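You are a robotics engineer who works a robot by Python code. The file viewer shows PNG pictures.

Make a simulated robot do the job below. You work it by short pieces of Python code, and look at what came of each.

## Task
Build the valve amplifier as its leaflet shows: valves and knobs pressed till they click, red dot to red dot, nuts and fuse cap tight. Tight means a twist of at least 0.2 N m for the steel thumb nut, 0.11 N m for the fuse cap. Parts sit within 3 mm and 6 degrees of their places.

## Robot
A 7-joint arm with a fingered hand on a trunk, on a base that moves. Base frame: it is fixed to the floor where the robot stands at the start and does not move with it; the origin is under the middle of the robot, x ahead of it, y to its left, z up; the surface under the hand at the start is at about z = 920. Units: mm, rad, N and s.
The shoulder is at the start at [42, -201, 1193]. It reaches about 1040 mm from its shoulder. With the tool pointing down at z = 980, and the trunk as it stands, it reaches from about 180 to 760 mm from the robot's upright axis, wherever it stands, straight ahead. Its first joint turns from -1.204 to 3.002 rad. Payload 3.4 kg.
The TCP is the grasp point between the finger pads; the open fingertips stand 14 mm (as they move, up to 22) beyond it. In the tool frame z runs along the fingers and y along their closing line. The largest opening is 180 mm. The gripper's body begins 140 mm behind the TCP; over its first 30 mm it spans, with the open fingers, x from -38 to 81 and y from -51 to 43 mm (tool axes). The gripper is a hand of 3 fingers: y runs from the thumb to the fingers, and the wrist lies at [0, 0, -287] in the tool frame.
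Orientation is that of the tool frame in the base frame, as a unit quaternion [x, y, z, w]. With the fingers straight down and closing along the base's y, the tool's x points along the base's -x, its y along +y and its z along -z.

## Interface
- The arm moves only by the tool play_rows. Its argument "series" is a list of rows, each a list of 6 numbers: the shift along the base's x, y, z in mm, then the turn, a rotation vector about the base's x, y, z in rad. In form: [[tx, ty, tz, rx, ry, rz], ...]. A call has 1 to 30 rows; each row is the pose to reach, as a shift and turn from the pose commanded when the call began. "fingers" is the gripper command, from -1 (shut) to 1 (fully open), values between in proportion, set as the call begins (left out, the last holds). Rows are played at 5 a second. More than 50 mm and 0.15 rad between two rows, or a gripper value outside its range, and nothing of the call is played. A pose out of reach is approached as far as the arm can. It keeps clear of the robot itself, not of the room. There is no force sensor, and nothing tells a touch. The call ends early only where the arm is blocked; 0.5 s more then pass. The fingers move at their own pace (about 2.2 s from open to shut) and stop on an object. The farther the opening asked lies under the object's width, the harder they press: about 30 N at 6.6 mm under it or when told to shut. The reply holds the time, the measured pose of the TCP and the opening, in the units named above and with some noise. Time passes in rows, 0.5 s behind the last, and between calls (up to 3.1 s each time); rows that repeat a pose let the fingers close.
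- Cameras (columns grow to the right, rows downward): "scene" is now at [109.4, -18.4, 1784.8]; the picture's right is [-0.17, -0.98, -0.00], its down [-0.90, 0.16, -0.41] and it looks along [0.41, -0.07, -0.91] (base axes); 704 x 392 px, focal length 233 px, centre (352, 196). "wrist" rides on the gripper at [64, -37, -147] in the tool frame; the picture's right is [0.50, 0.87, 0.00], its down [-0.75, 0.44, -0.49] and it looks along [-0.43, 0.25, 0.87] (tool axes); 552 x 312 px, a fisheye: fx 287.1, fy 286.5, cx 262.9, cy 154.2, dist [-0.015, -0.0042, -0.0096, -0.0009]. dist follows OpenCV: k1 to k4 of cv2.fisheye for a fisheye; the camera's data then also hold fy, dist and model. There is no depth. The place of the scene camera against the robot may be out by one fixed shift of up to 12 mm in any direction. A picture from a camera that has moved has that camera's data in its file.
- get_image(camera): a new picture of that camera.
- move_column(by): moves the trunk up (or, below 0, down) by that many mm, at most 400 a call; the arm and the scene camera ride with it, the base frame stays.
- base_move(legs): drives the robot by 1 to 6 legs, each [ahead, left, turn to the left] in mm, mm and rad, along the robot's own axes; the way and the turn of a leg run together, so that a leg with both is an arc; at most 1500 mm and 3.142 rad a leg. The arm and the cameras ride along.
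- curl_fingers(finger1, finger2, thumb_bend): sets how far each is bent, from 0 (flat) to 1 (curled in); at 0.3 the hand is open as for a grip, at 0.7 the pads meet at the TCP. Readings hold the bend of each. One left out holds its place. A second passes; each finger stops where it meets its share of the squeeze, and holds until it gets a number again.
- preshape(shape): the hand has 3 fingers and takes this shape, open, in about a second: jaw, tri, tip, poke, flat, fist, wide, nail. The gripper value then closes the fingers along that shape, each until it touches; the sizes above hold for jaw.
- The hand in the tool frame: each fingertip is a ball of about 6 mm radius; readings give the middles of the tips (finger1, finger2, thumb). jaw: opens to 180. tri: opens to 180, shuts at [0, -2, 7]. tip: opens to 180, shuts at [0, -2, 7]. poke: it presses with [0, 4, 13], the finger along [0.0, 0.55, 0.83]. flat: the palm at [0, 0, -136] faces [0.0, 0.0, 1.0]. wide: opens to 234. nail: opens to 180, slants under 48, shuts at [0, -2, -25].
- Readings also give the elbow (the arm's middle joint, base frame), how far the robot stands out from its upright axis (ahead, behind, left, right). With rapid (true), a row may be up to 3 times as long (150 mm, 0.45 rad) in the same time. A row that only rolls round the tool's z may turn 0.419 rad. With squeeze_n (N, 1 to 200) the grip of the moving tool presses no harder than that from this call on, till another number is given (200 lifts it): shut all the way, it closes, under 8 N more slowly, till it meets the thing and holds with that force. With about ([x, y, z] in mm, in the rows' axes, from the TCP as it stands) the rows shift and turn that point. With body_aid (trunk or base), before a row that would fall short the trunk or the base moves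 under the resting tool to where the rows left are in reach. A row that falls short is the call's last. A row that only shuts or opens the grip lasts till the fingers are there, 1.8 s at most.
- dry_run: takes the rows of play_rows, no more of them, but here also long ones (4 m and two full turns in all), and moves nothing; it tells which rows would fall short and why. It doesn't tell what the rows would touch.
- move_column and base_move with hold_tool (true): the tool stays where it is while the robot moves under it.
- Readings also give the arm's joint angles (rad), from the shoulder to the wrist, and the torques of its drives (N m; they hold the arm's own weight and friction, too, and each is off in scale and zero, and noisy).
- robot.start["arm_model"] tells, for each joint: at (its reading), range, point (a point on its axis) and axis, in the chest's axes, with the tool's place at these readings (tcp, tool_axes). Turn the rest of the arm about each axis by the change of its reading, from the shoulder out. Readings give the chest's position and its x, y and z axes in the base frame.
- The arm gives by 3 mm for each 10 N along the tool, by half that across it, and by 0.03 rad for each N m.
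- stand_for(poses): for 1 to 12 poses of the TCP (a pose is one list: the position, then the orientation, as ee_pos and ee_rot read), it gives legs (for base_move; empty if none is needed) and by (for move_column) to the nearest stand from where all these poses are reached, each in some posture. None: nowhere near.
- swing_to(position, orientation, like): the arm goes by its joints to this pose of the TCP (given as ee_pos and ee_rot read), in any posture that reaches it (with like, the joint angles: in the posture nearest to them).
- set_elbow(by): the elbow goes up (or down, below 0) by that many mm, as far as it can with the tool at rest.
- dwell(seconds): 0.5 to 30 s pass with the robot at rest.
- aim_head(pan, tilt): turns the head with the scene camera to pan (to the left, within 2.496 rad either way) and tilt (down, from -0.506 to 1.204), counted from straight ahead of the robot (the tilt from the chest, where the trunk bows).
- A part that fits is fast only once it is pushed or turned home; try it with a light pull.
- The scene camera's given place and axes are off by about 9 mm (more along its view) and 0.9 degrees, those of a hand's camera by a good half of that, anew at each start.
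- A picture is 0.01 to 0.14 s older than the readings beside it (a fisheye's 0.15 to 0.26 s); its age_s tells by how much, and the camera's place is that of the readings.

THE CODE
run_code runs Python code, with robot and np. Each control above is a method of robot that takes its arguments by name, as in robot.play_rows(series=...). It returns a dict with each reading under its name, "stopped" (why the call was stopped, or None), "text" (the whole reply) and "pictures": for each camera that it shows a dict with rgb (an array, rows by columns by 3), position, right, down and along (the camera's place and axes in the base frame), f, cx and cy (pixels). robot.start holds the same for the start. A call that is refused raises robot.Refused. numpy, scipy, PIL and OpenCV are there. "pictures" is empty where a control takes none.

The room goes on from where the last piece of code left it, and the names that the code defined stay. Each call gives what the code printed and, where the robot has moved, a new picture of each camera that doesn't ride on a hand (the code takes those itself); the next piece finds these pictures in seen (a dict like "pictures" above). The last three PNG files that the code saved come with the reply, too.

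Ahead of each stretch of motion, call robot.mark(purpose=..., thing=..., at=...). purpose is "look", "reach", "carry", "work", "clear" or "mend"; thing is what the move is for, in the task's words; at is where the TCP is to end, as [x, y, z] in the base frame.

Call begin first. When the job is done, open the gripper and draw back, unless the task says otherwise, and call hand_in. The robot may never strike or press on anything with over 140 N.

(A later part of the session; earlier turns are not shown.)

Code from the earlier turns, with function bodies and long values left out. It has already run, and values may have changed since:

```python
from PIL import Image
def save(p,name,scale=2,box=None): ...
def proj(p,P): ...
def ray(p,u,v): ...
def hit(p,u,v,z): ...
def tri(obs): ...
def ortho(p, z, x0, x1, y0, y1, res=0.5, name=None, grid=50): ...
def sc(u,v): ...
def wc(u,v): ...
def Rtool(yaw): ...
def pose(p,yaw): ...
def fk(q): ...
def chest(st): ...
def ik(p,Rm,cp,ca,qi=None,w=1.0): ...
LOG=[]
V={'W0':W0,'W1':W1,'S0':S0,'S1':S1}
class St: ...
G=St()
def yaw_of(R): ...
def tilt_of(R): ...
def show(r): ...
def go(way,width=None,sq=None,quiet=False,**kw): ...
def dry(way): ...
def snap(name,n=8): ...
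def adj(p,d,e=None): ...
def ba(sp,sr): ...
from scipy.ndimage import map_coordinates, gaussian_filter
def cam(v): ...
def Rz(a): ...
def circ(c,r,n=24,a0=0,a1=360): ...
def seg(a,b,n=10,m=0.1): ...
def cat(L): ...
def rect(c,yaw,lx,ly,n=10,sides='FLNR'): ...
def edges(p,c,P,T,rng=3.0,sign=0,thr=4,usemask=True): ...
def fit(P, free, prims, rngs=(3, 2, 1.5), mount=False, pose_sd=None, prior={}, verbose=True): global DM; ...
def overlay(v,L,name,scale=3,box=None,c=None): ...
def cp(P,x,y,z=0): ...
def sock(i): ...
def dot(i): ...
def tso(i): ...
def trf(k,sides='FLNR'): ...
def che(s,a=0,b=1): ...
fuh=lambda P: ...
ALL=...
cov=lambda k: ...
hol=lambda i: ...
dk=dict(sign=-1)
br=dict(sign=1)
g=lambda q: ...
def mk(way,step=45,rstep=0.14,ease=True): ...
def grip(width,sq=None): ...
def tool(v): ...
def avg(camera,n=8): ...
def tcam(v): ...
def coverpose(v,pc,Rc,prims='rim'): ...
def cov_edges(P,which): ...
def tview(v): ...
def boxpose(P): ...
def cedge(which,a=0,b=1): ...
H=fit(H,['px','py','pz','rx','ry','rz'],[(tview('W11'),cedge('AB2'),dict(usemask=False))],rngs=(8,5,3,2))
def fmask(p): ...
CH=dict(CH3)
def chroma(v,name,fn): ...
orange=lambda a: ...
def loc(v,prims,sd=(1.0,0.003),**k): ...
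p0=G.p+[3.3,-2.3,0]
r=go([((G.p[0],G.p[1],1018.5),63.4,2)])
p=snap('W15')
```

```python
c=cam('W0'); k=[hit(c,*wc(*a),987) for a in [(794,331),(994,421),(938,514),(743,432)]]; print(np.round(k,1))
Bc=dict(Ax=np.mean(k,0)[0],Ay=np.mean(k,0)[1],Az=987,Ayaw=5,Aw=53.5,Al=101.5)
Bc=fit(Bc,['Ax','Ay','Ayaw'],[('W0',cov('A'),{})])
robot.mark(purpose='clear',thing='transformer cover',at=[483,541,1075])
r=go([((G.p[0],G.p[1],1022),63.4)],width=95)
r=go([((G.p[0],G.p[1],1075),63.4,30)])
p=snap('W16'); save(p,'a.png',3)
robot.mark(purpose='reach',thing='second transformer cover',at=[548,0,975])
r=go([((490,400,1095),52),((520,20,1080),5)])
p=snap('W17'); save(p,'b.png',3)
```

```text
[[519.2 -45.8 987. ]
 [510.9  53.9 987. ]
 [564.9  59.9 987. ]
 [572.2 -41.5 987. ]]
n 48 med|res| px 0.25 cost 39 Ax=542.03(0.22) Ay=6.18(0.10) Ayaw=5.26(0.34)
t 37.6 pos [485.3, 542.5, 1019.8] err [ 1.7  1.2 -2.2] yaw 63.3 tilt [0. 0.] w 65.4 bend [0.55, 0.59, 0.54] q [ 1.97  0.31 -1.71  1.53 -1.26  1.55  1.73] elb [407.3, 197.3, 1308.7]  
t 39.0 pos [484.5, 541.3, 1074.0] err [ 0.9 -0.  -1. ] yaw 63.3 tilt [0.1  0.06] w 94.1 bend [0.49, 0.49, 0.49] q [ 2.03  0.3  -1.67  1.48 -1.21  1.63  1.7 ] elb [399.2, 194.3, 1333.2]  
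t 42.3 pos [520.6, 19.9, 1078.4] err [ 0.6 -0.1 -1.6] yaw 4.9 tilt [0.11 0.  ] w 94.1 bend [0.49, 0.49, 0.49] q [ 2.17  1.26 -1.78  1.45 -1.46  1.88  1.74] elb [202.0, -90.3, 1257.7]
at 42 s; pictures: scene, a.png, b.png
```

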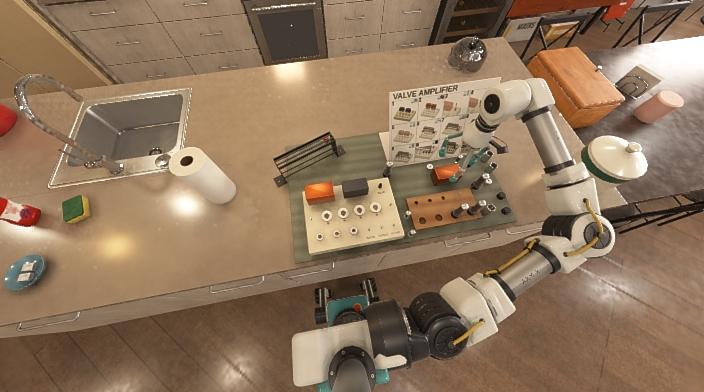

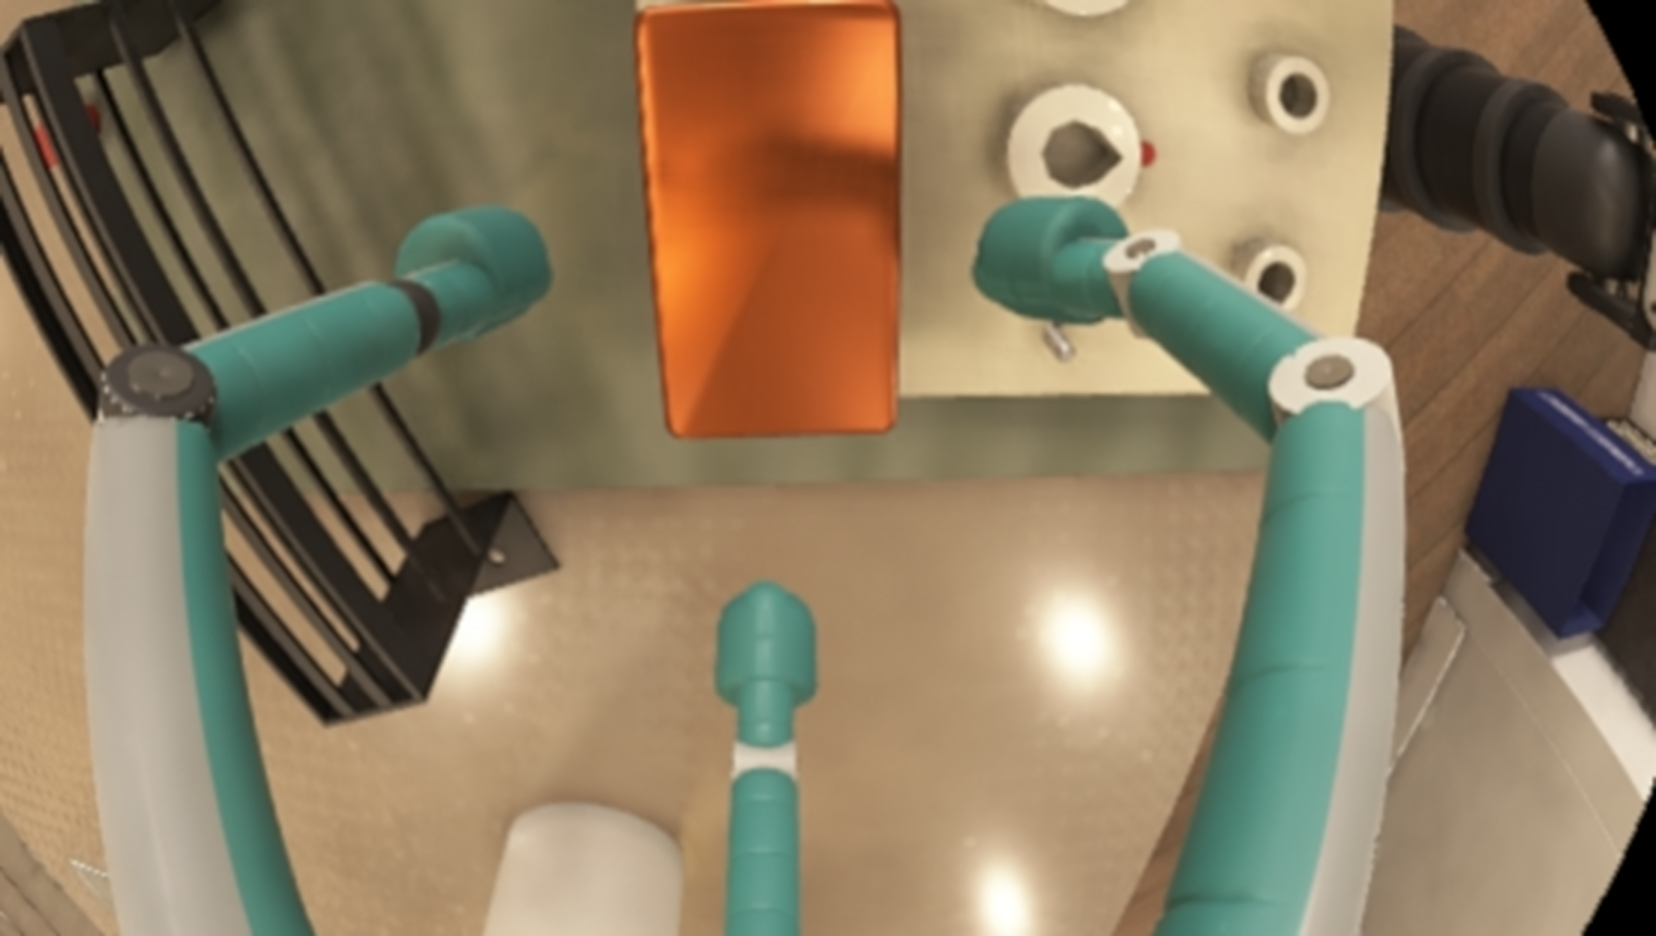

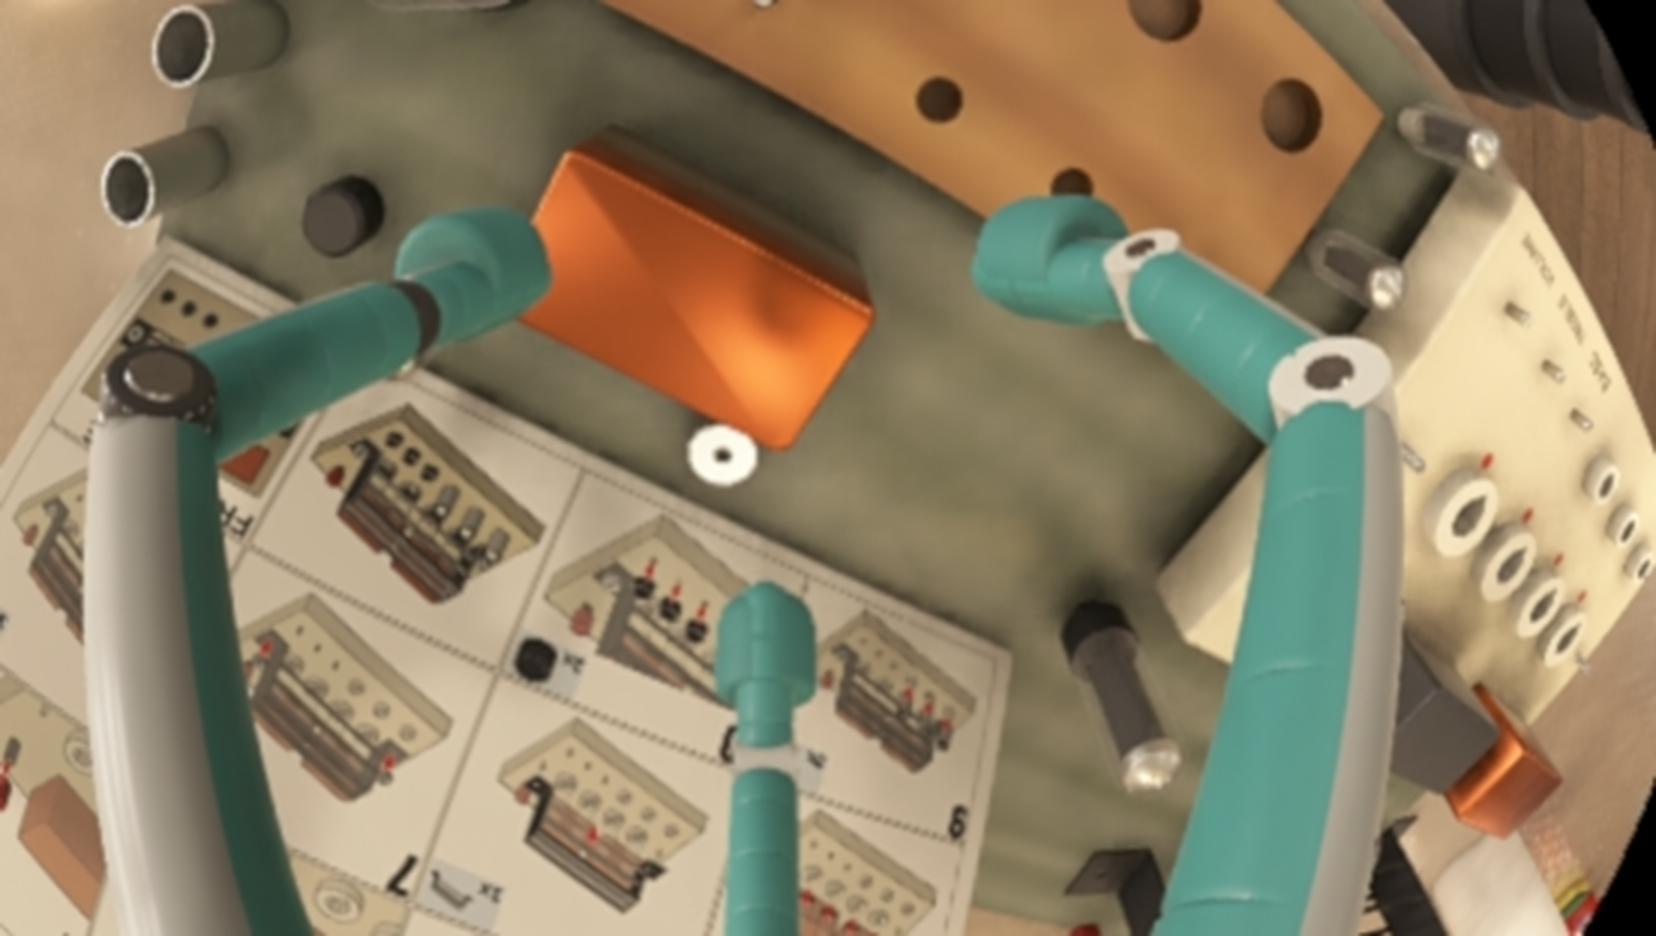

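```python
Bc=fit(Bc,['Ax','Ay','Ayaw','Az'],[('W17',cov('A'),{})],rngs=(6,3,2))
tp,R=tool('W17'); print(tp,yaw_of(R),G.p)
u=Rz(Bc['Ayaw'])@[0,1,0]
tgt=np.array([Bc['Ax'],Bc['Ay'],974])-17*u+(G.p-tp)*[1,1,0]*0.5; print(tgt)
ya=Bc['Ayaw']
r=go([(tgt+[0,0,35],ya,40),(tgt,ya,18)])
p=snap('W18')
B2=fit(Bc,['Ax','Ay','Ayaw','Az'],[('W18',cov('A'),{})],rngs=(6,3,2))
tp,R=tool('W18'); print(R.inv().apply(np.array([B2['Ax'],B2['Ay'],B2['Az']])-tp),yaw_of(R))
overlay('W18',[cov('A')(B2)],'a.png');
```

```text
n 41 med|res| px 0.41 cost 45 Ax=542.15(0.34) Ay=1.54(0.33) Ayaw=4.36(0.25) Az=991.08(1.07)
[ 519.92278731   19.91632499 1079.91965089] 4.903884868273394 [ 520.   20. 1080.]
[543.47909181 -15.36507311 974.        ]
t 43.8 pos [543.8, -15.3, 973.6] err [ 0.3  0.1 -0.4] yaw 4.4 tilt [0. 0.] w 94.1 bend [0.49, 0.49, 0.49] q [ 2.03  1.3  -1.87  1.4  -1.49  1.66  1.65] elb [195.4, -97.2, 1233.1]  
n 34 med|res| px 0.08 cost 6 Ax=540.01(0.08) Ay=2.66(0.20) Ayaw=4.99(0.09) Az=989.02(0.23)
[  0.41172182  18.0830467  -14.80401899] 4.4182246156178735
at 44 s; pictures: scene, a.png
```

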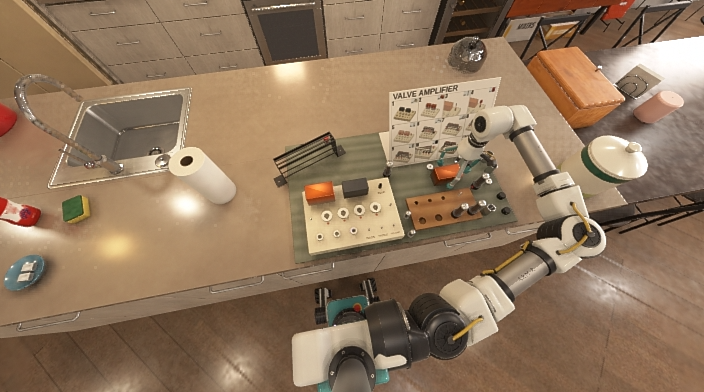

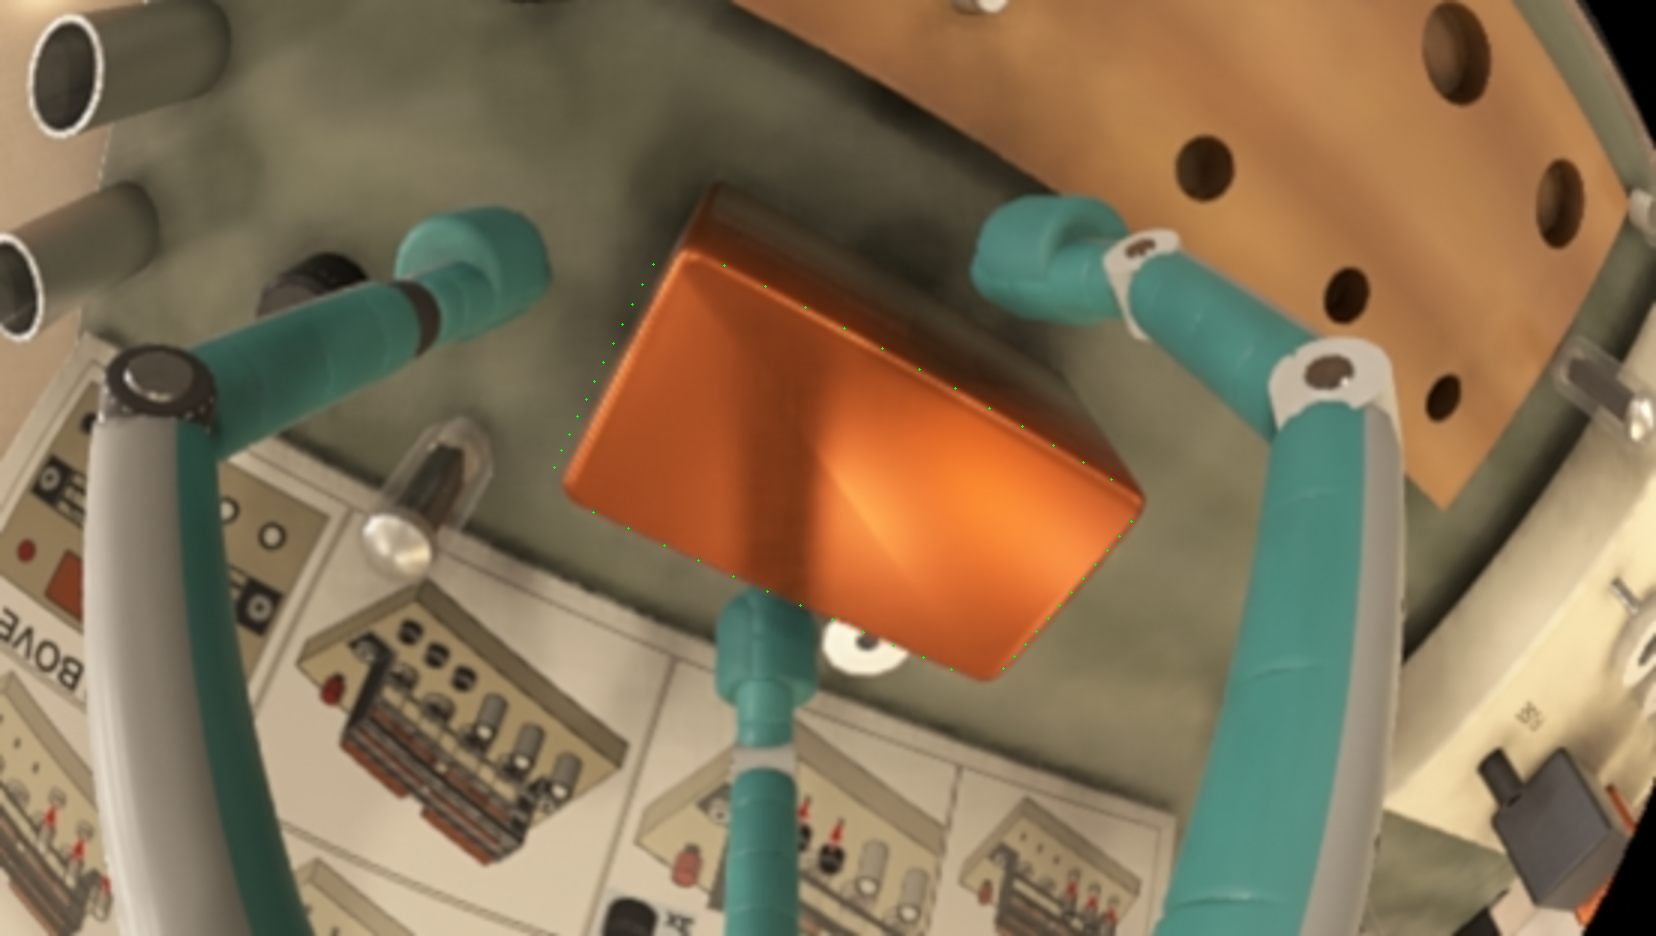

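```python
B3_=dict(B2,Ay=4.5,Al=98)
B3_=fit(B3_,['Ax','Ay','Ayaw','Aw','Al'],[('W18',cov('A'),{})],rngs=(4,3,2))
a=ortho(cam('W18'),986,485,595,-65,70,0.12,'a.png',grid=10); print(cam('W18')['position'])
```

```text
n 46 med|res| px 0.08 cost 6 Ax=539.89(0.04) Ay=3.99(0.05) Ayaw=4.94(0.08) Aw=53.49(0.09) Al=98.82(0.10)
[ 479.8565084   -53.16168798 1121.65505697]
at 44 s; pictures: a.png
```

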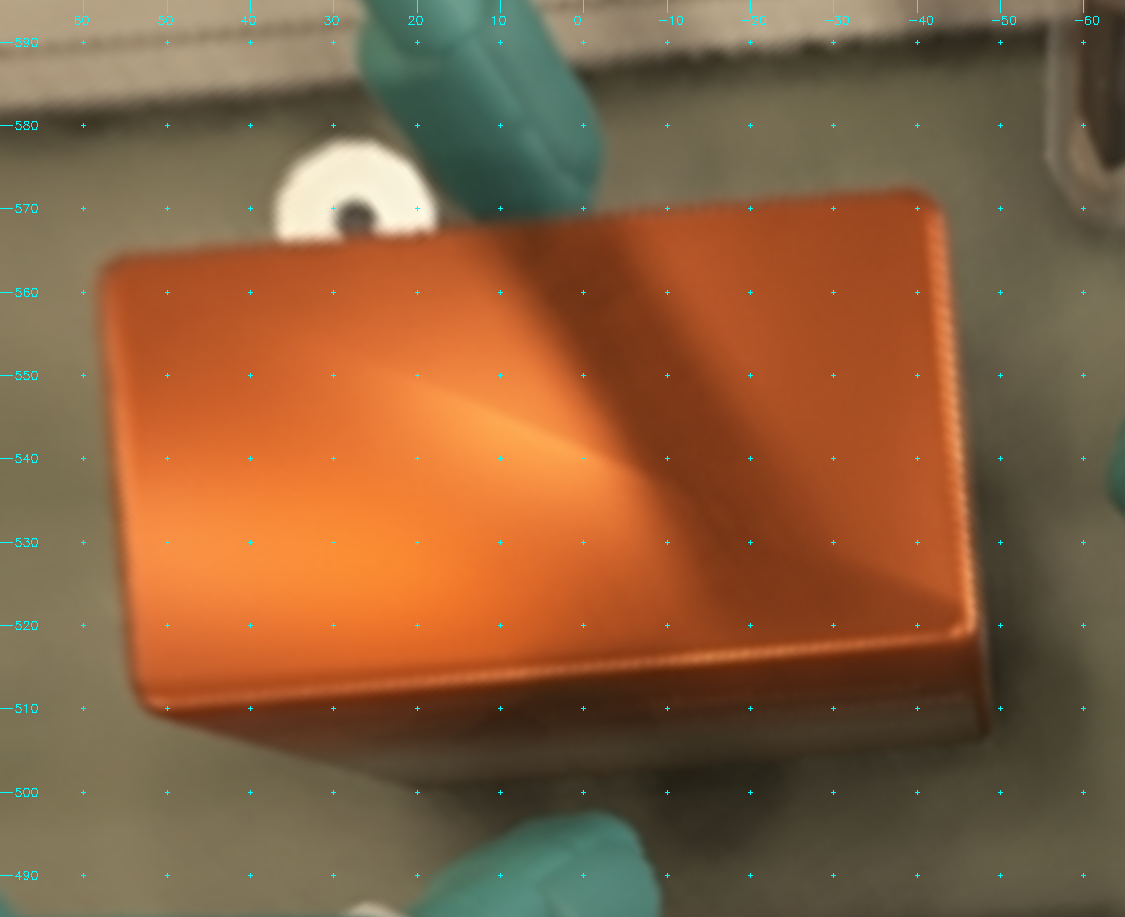

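```python
r=grip(52,15); print(r['fingertips'])
robot.mark(purpose='carry',thing='second transformer cover',at=[497,360,1022])
r=go([(G.p+[0,0,14],G.R,4.5)]); print(r['fingertips'])
p=snap('W19'); save(p,'a.png',3)
```

```text
t 45.3 pos [543.8, -15.6, 973.5] err [ 0.3 -0.2 -0.5] yaw 4.4 tilt [0. 0.] w 56.5 bend [0.57, 0.57, 0.58] q [ 2.03  1.3  -1.87  1.4  -1.49  1.66  1.65] elb [194.0, -93.9, 1234.0]  
[[32.2, 14.9, 6.7], [-30.8, 14.8, 7.1], [-0.3, -30.8, 5.7]]
t 46.7 pos [544.9, -15.1, 987.6] err [ 1.4  0.3 -0.4] yaw 4.4 tilt [0. 0.] w 56.7 bend [0.57, 0.57, 0.58] q [ 2.05  1.29 -1.86  1.39 -1.49  1.69  1.65] elb [198.4, -94.7, 1236.4]  
[[30.8, 16.7, 6.8], [-32.7, 16.6, 8.1], [0.3, -27.3, 4.9]]
at 47 s; pictures: scene, a.png
```

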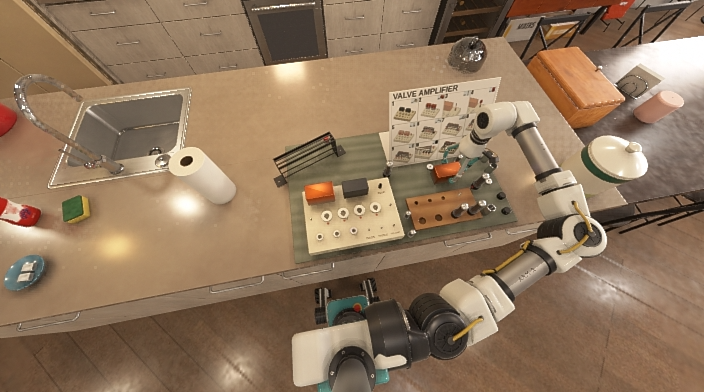

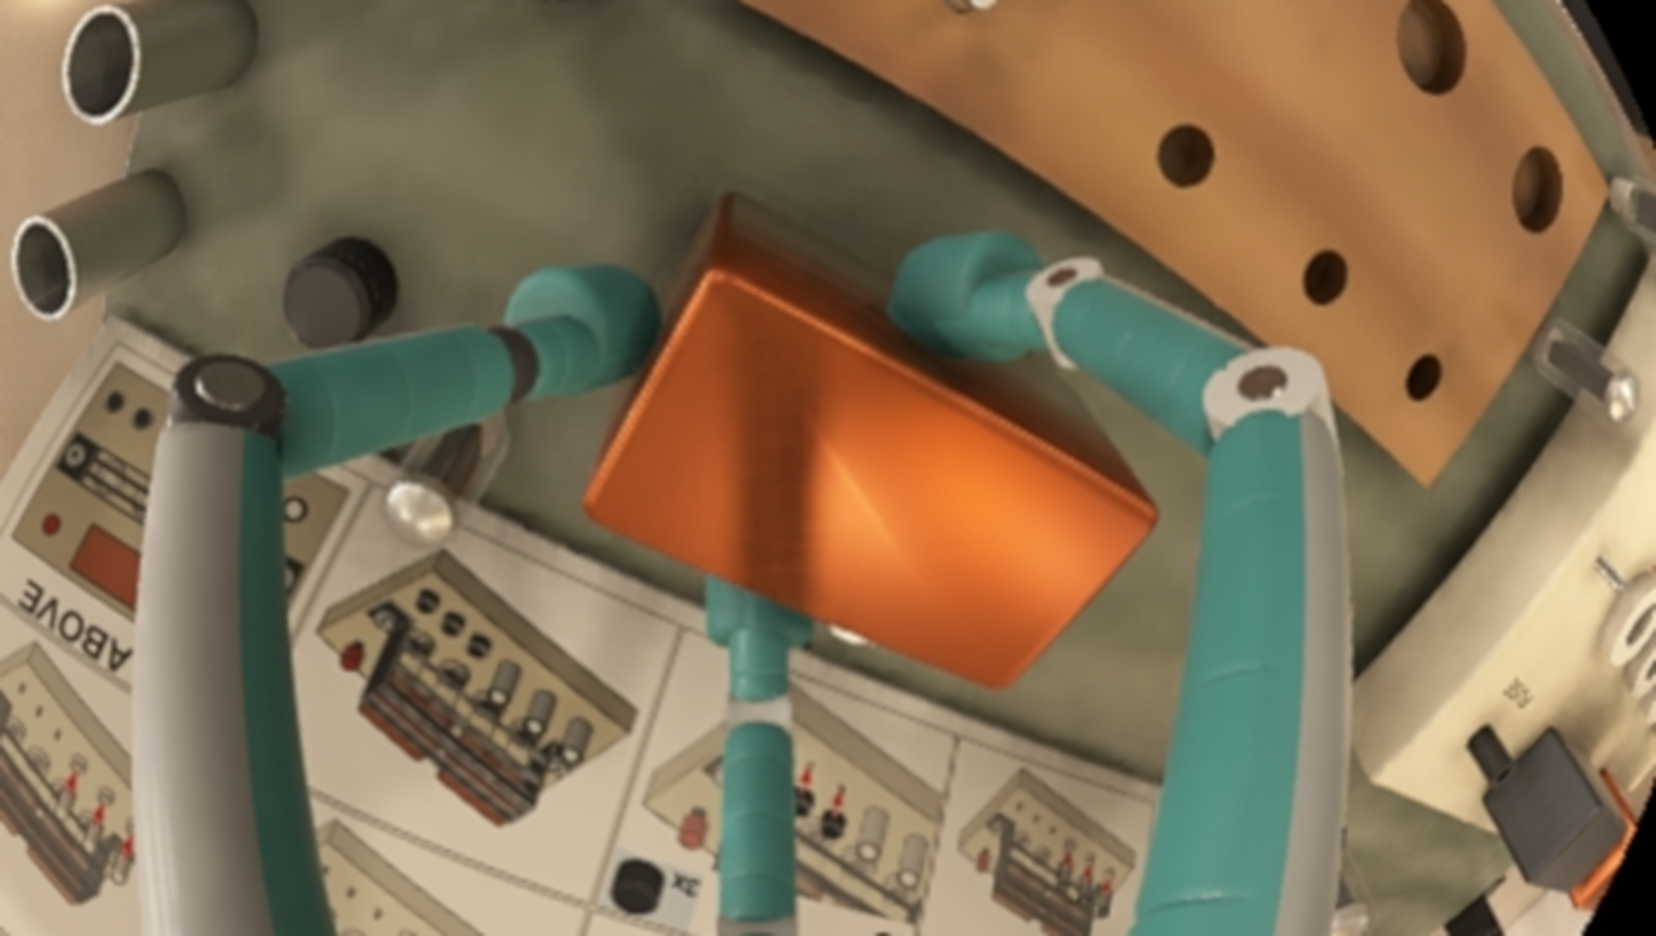

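```python
r=go([((540,10,1060),4.5,35),((532,70,1096),4.6),((498.5,361,1086),4.5)]); print(r['fingertips'])
p=snap('W20'); overlay('W20',[f(CH) for f in ALL],'a.png');
```

```text
t 49.9 pos [497.9, 360.1, 1083.6] err [-0.6 -0.9 -2.4] yaw 4.4 tilt [0. 0.] w 55.5 bend [0.57, 0.57, 0.59] q [ 2.12  0.72 -1.75  1.68 -1.21  1.67  2.51] elb [337.9, 47.2, 1327.1]  
[[31.1, 18.2, 7.4], [-31.1, 17.5, 7.3], [0.1, -28.7, 5.6]]
at 50 s; pictures: scene, a.png
```

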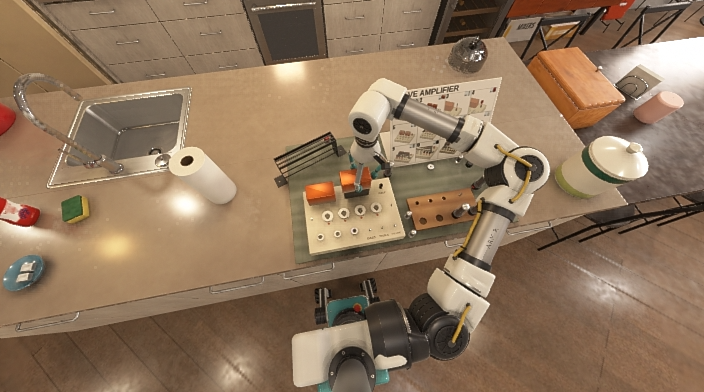

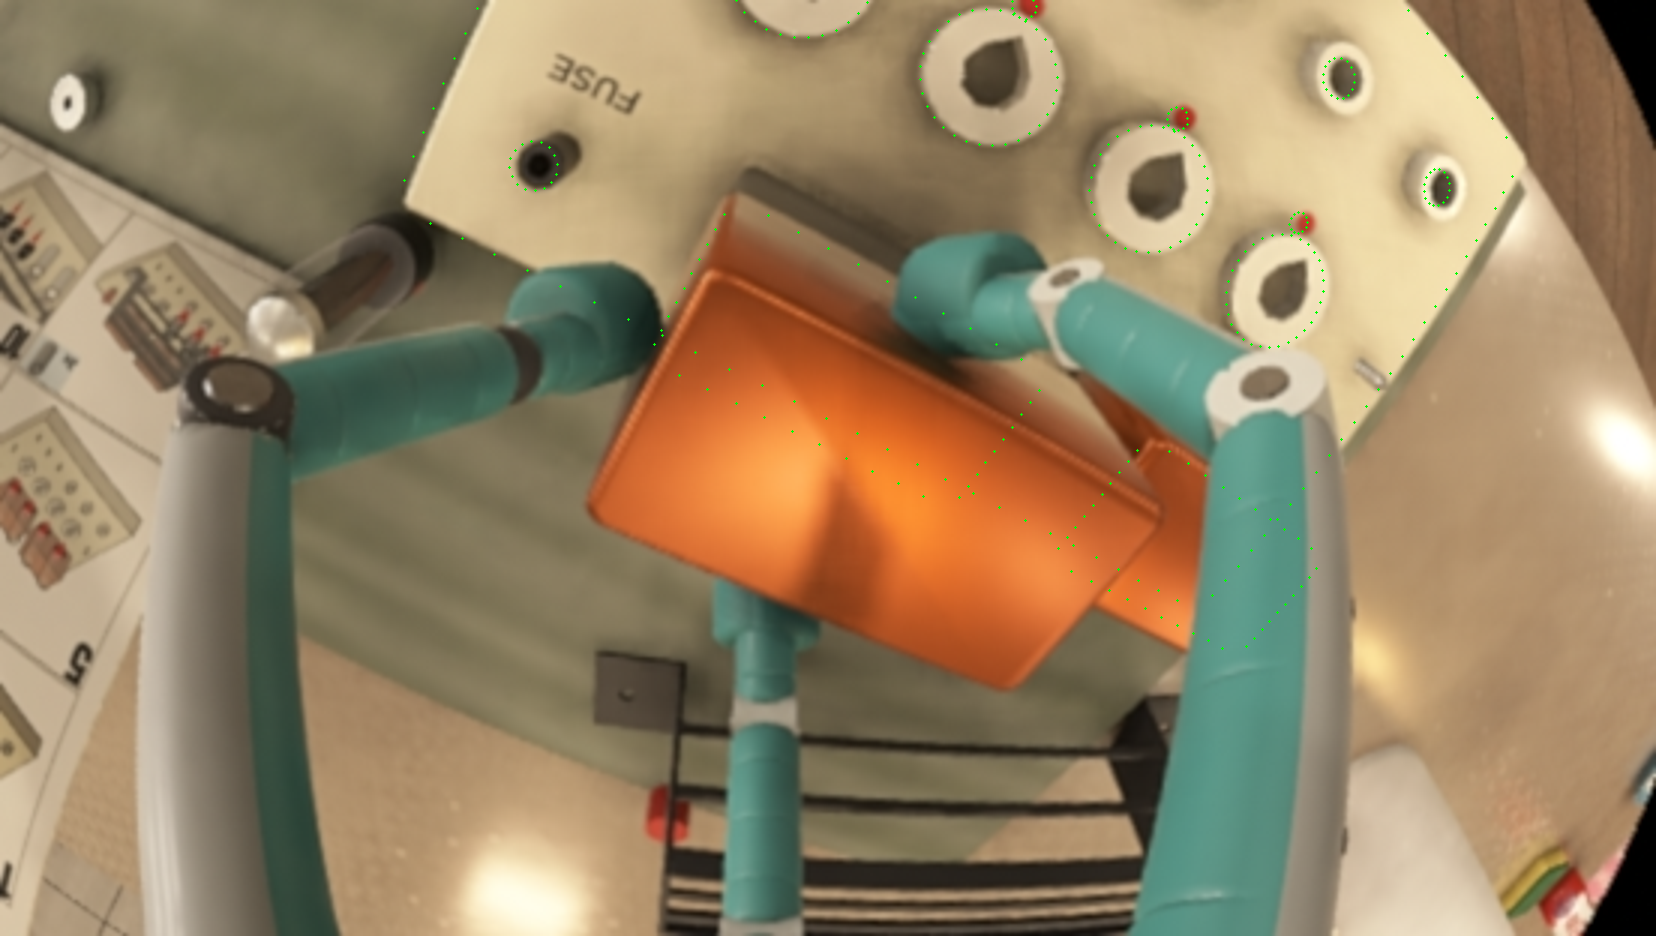

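```python
loc('W20',[(sock(i),br) for i in (2,3,4)]+[(dot(i),dk) for i in (3,4)]+[(tso(2),dk),(tso(3),dk),(che('F',0,.12),br),(che('R',.62,1),{}),(che('L',0.05,.5),{})],rngs=(4,2.5,1.5))
T=cp(CH,82,-30); print('target',T,cam('W20')['position'])
A4=dict(Ax=T[0],Ay=T[1],Az=1101,Ayaw=5,Aw=53.5,Al=98.8)
A4=fit(A4,['Ax','Ay','Az','Ayaw'],[('W20',lambda P:rect([P['Ax'],P['Ay'],P['Az']],P['Ayaw'],P['Aw'],P['Al'],20),dict(usemask=False))],rngs=(6,3,2))
print(Rz(-5)@(np.array([A4['Ax'],A4['Ay'],0])-T*[1,1,0]))
zz=A4['Az']
overlay('W20',[cov('A')(A4),rect([A4['Ax'],A4['Ay'],zz-59],A4['Ayaw'],54,100,20,'NR'),rect(cp(CH,82,-30,0),5,47,93,20,'NR')],'a.png',box='auto');
```

```text
n 176 med|res| px 0.17 cost 63 
W20 [-1.1388  1.0646  0.3642 -0.0091 -0.0085 -0.0019]
target [496.03011262 383.97008321 979.36943374] [ 434.81933239  323.60313689 1233.93126783]
n 80 med|res| px 0.35 cost 69 Ax=495.52(0.08) Ay=385.09(0.05) Az=1102.14(0.13) Ayaw=5.68(0.10)
[-0.41141833  1.16218946  0.        ]
box (182, 42, 398, 240) scale 5.051
at 50 s; pictures: a.png
```

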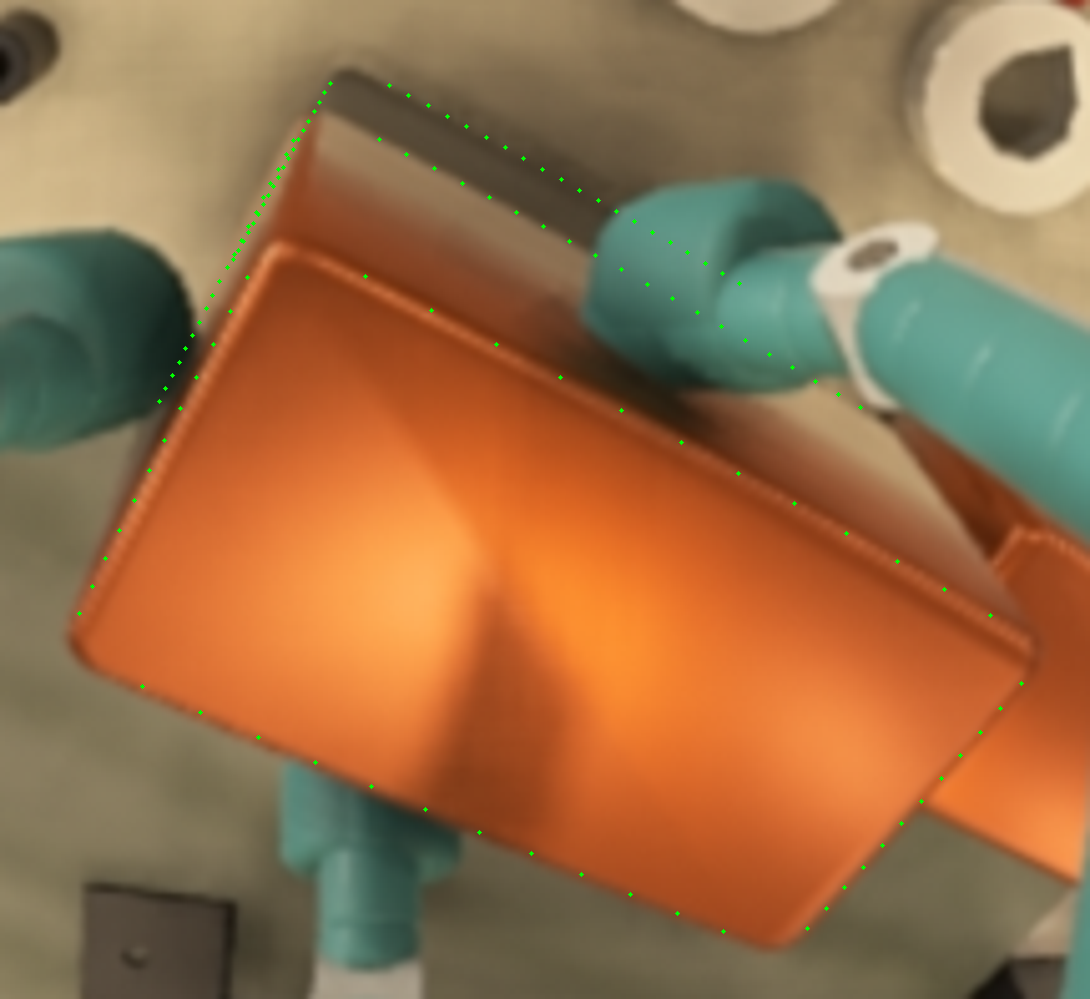

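```python
p0=G.p+[0.1,-1.5,0]
r=go([(p0+[0,0,-3],4.1,5),(p0+[0,0,-20],4.1,3.5)]); print(r['fingertips'],r['joint torques'])
p=snap('W21'); save(p,'a.png',3)
if r['ee_pos'][2]-G.p[2]<1.5 and np.abs(gaussian_filter(V['W21']['rgb'].astype(float),(1,1,0))-gaussian_filter(V['W20']['rgb'].astype(float),(1,1,0)))[150:200,200:330].mean()<25:
    print('free')
```

```text
t 51.5 pos [498.9, 359.8, 1072.5] err [0.3 0.3 6.5] yaw 3.9 tilt [0.1  0.46] w 56.7 bend [0.57, 0.57, 0.58] q [ 2.1   0.73 -1.76  1.69 -1.22  1.65  2.52] elb [339.9, 43.9, 1320.0]  
[[30.4, 17.0, 6.0], [-31.3, 17.5, 6.8], [-0.3, -28.5, 6.1]] [17.08, -3.16, 2.78, -1.42, -0.02, -0.22, 0.15]
at 52 s; pictures: scene, a.png
```

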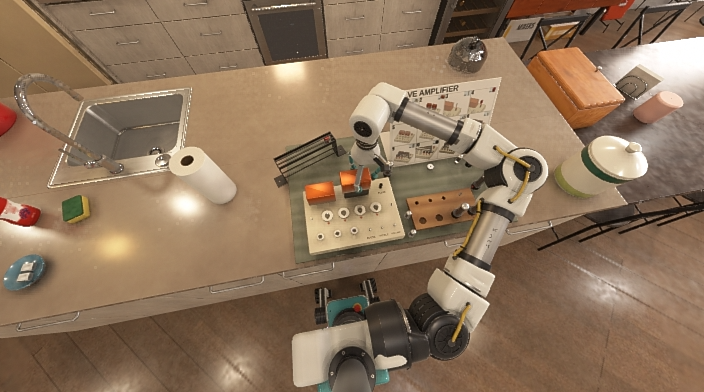

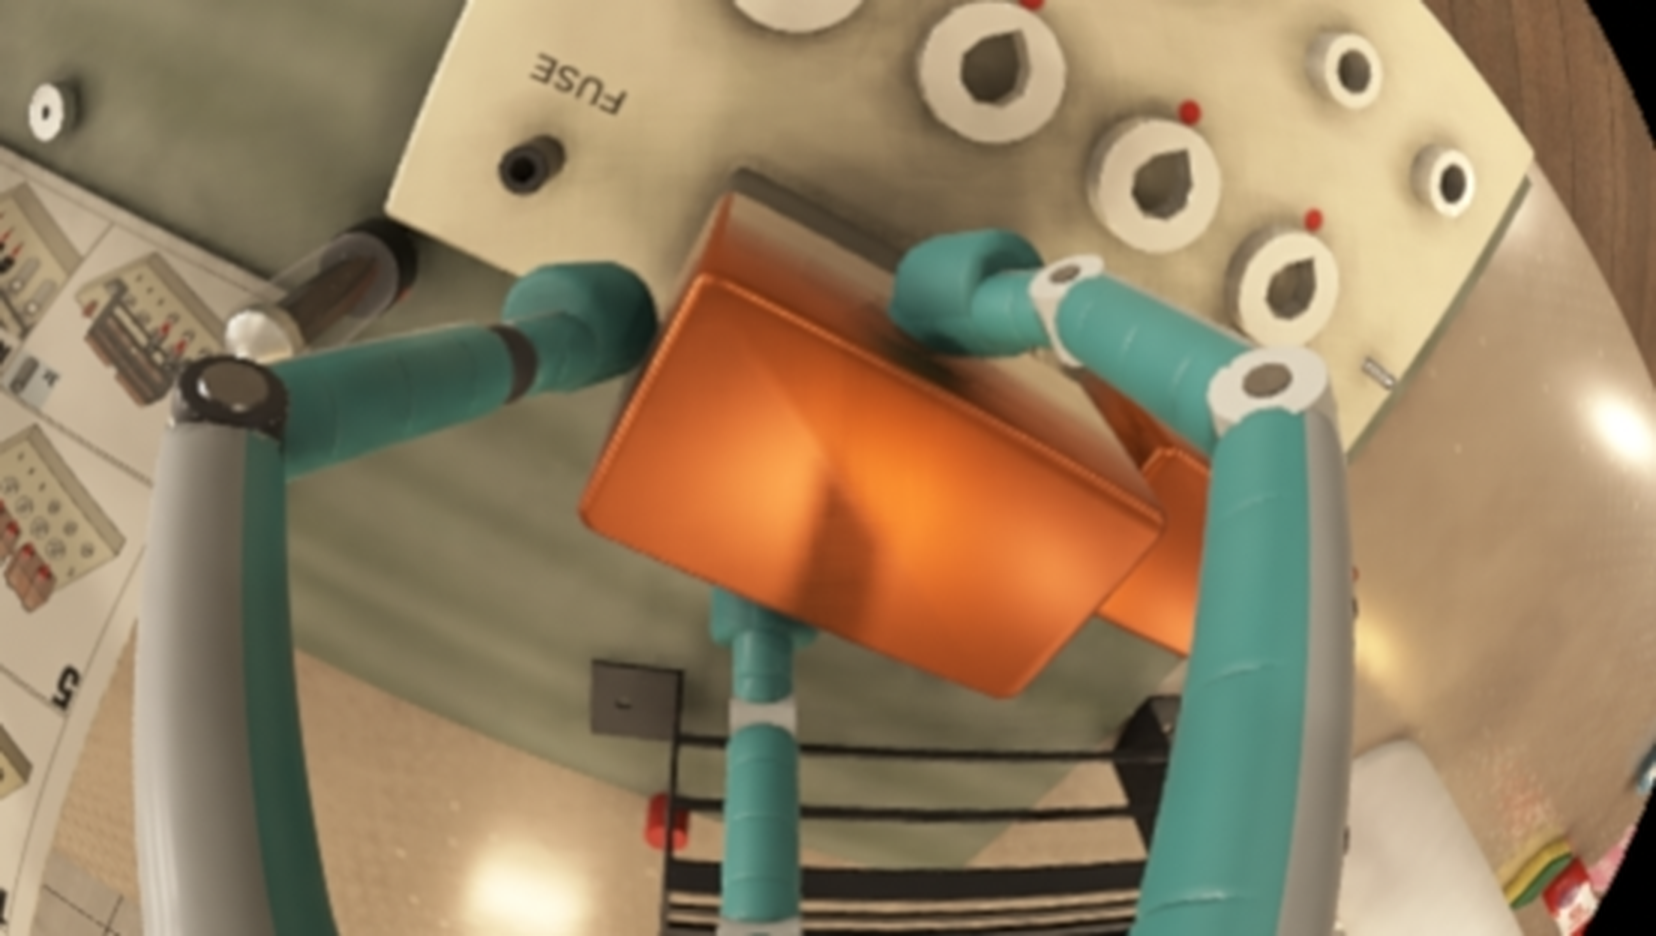

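```python
for v in ('W20','W21'):
    V[v].pop('E',None)
    loc(v,[(sock(i),br) for i in (2,3,4)]+[(dot(i),dk) for i in (3,4)]+[(tso(2),dk),(tso(3),dk),(che('F',0,.12),br),(che('R',.62,1),{}),(che('L',0.05,.5),{})],rngs=(4,2.5,1.5))
ims=[]
for v in ('W20','W21'):
    ims.append(overlay(v,[rect(cp(CH,82,-30,0),5,47,93,20,'NR'),rect(cp(CH,82,-30,53.5),5,47,93,20,'NR')],None,scale=7,box=(190,45,400,135)))
Image.fromarray(np.vstack(ims)).save('a.png')
a=V['W20']['rgb'].copy(); b=V['W21']['rgb']; m=np.stack([a.mean(2),b.mean(2),b.mean(2)],-1).astype(np.uint8); save(m,'b.png',6,(170,40,410,245))
overlay('W21',[f(CH) for f in ALL],'c.png');
```

```text
n 176 med|res| px 0.17 cost 63 
W20 [-1.1388  1.0646  0.3642 -0.0091 -0.0085 -0.0019]
n 171 med|res| px 0.15 cost 62 
W21 [-1.9826  2.4486  4.3354 -0.0052 -0.0081 -0.0019]
at 52 s; pictures: a.png, b.png, c.png
```

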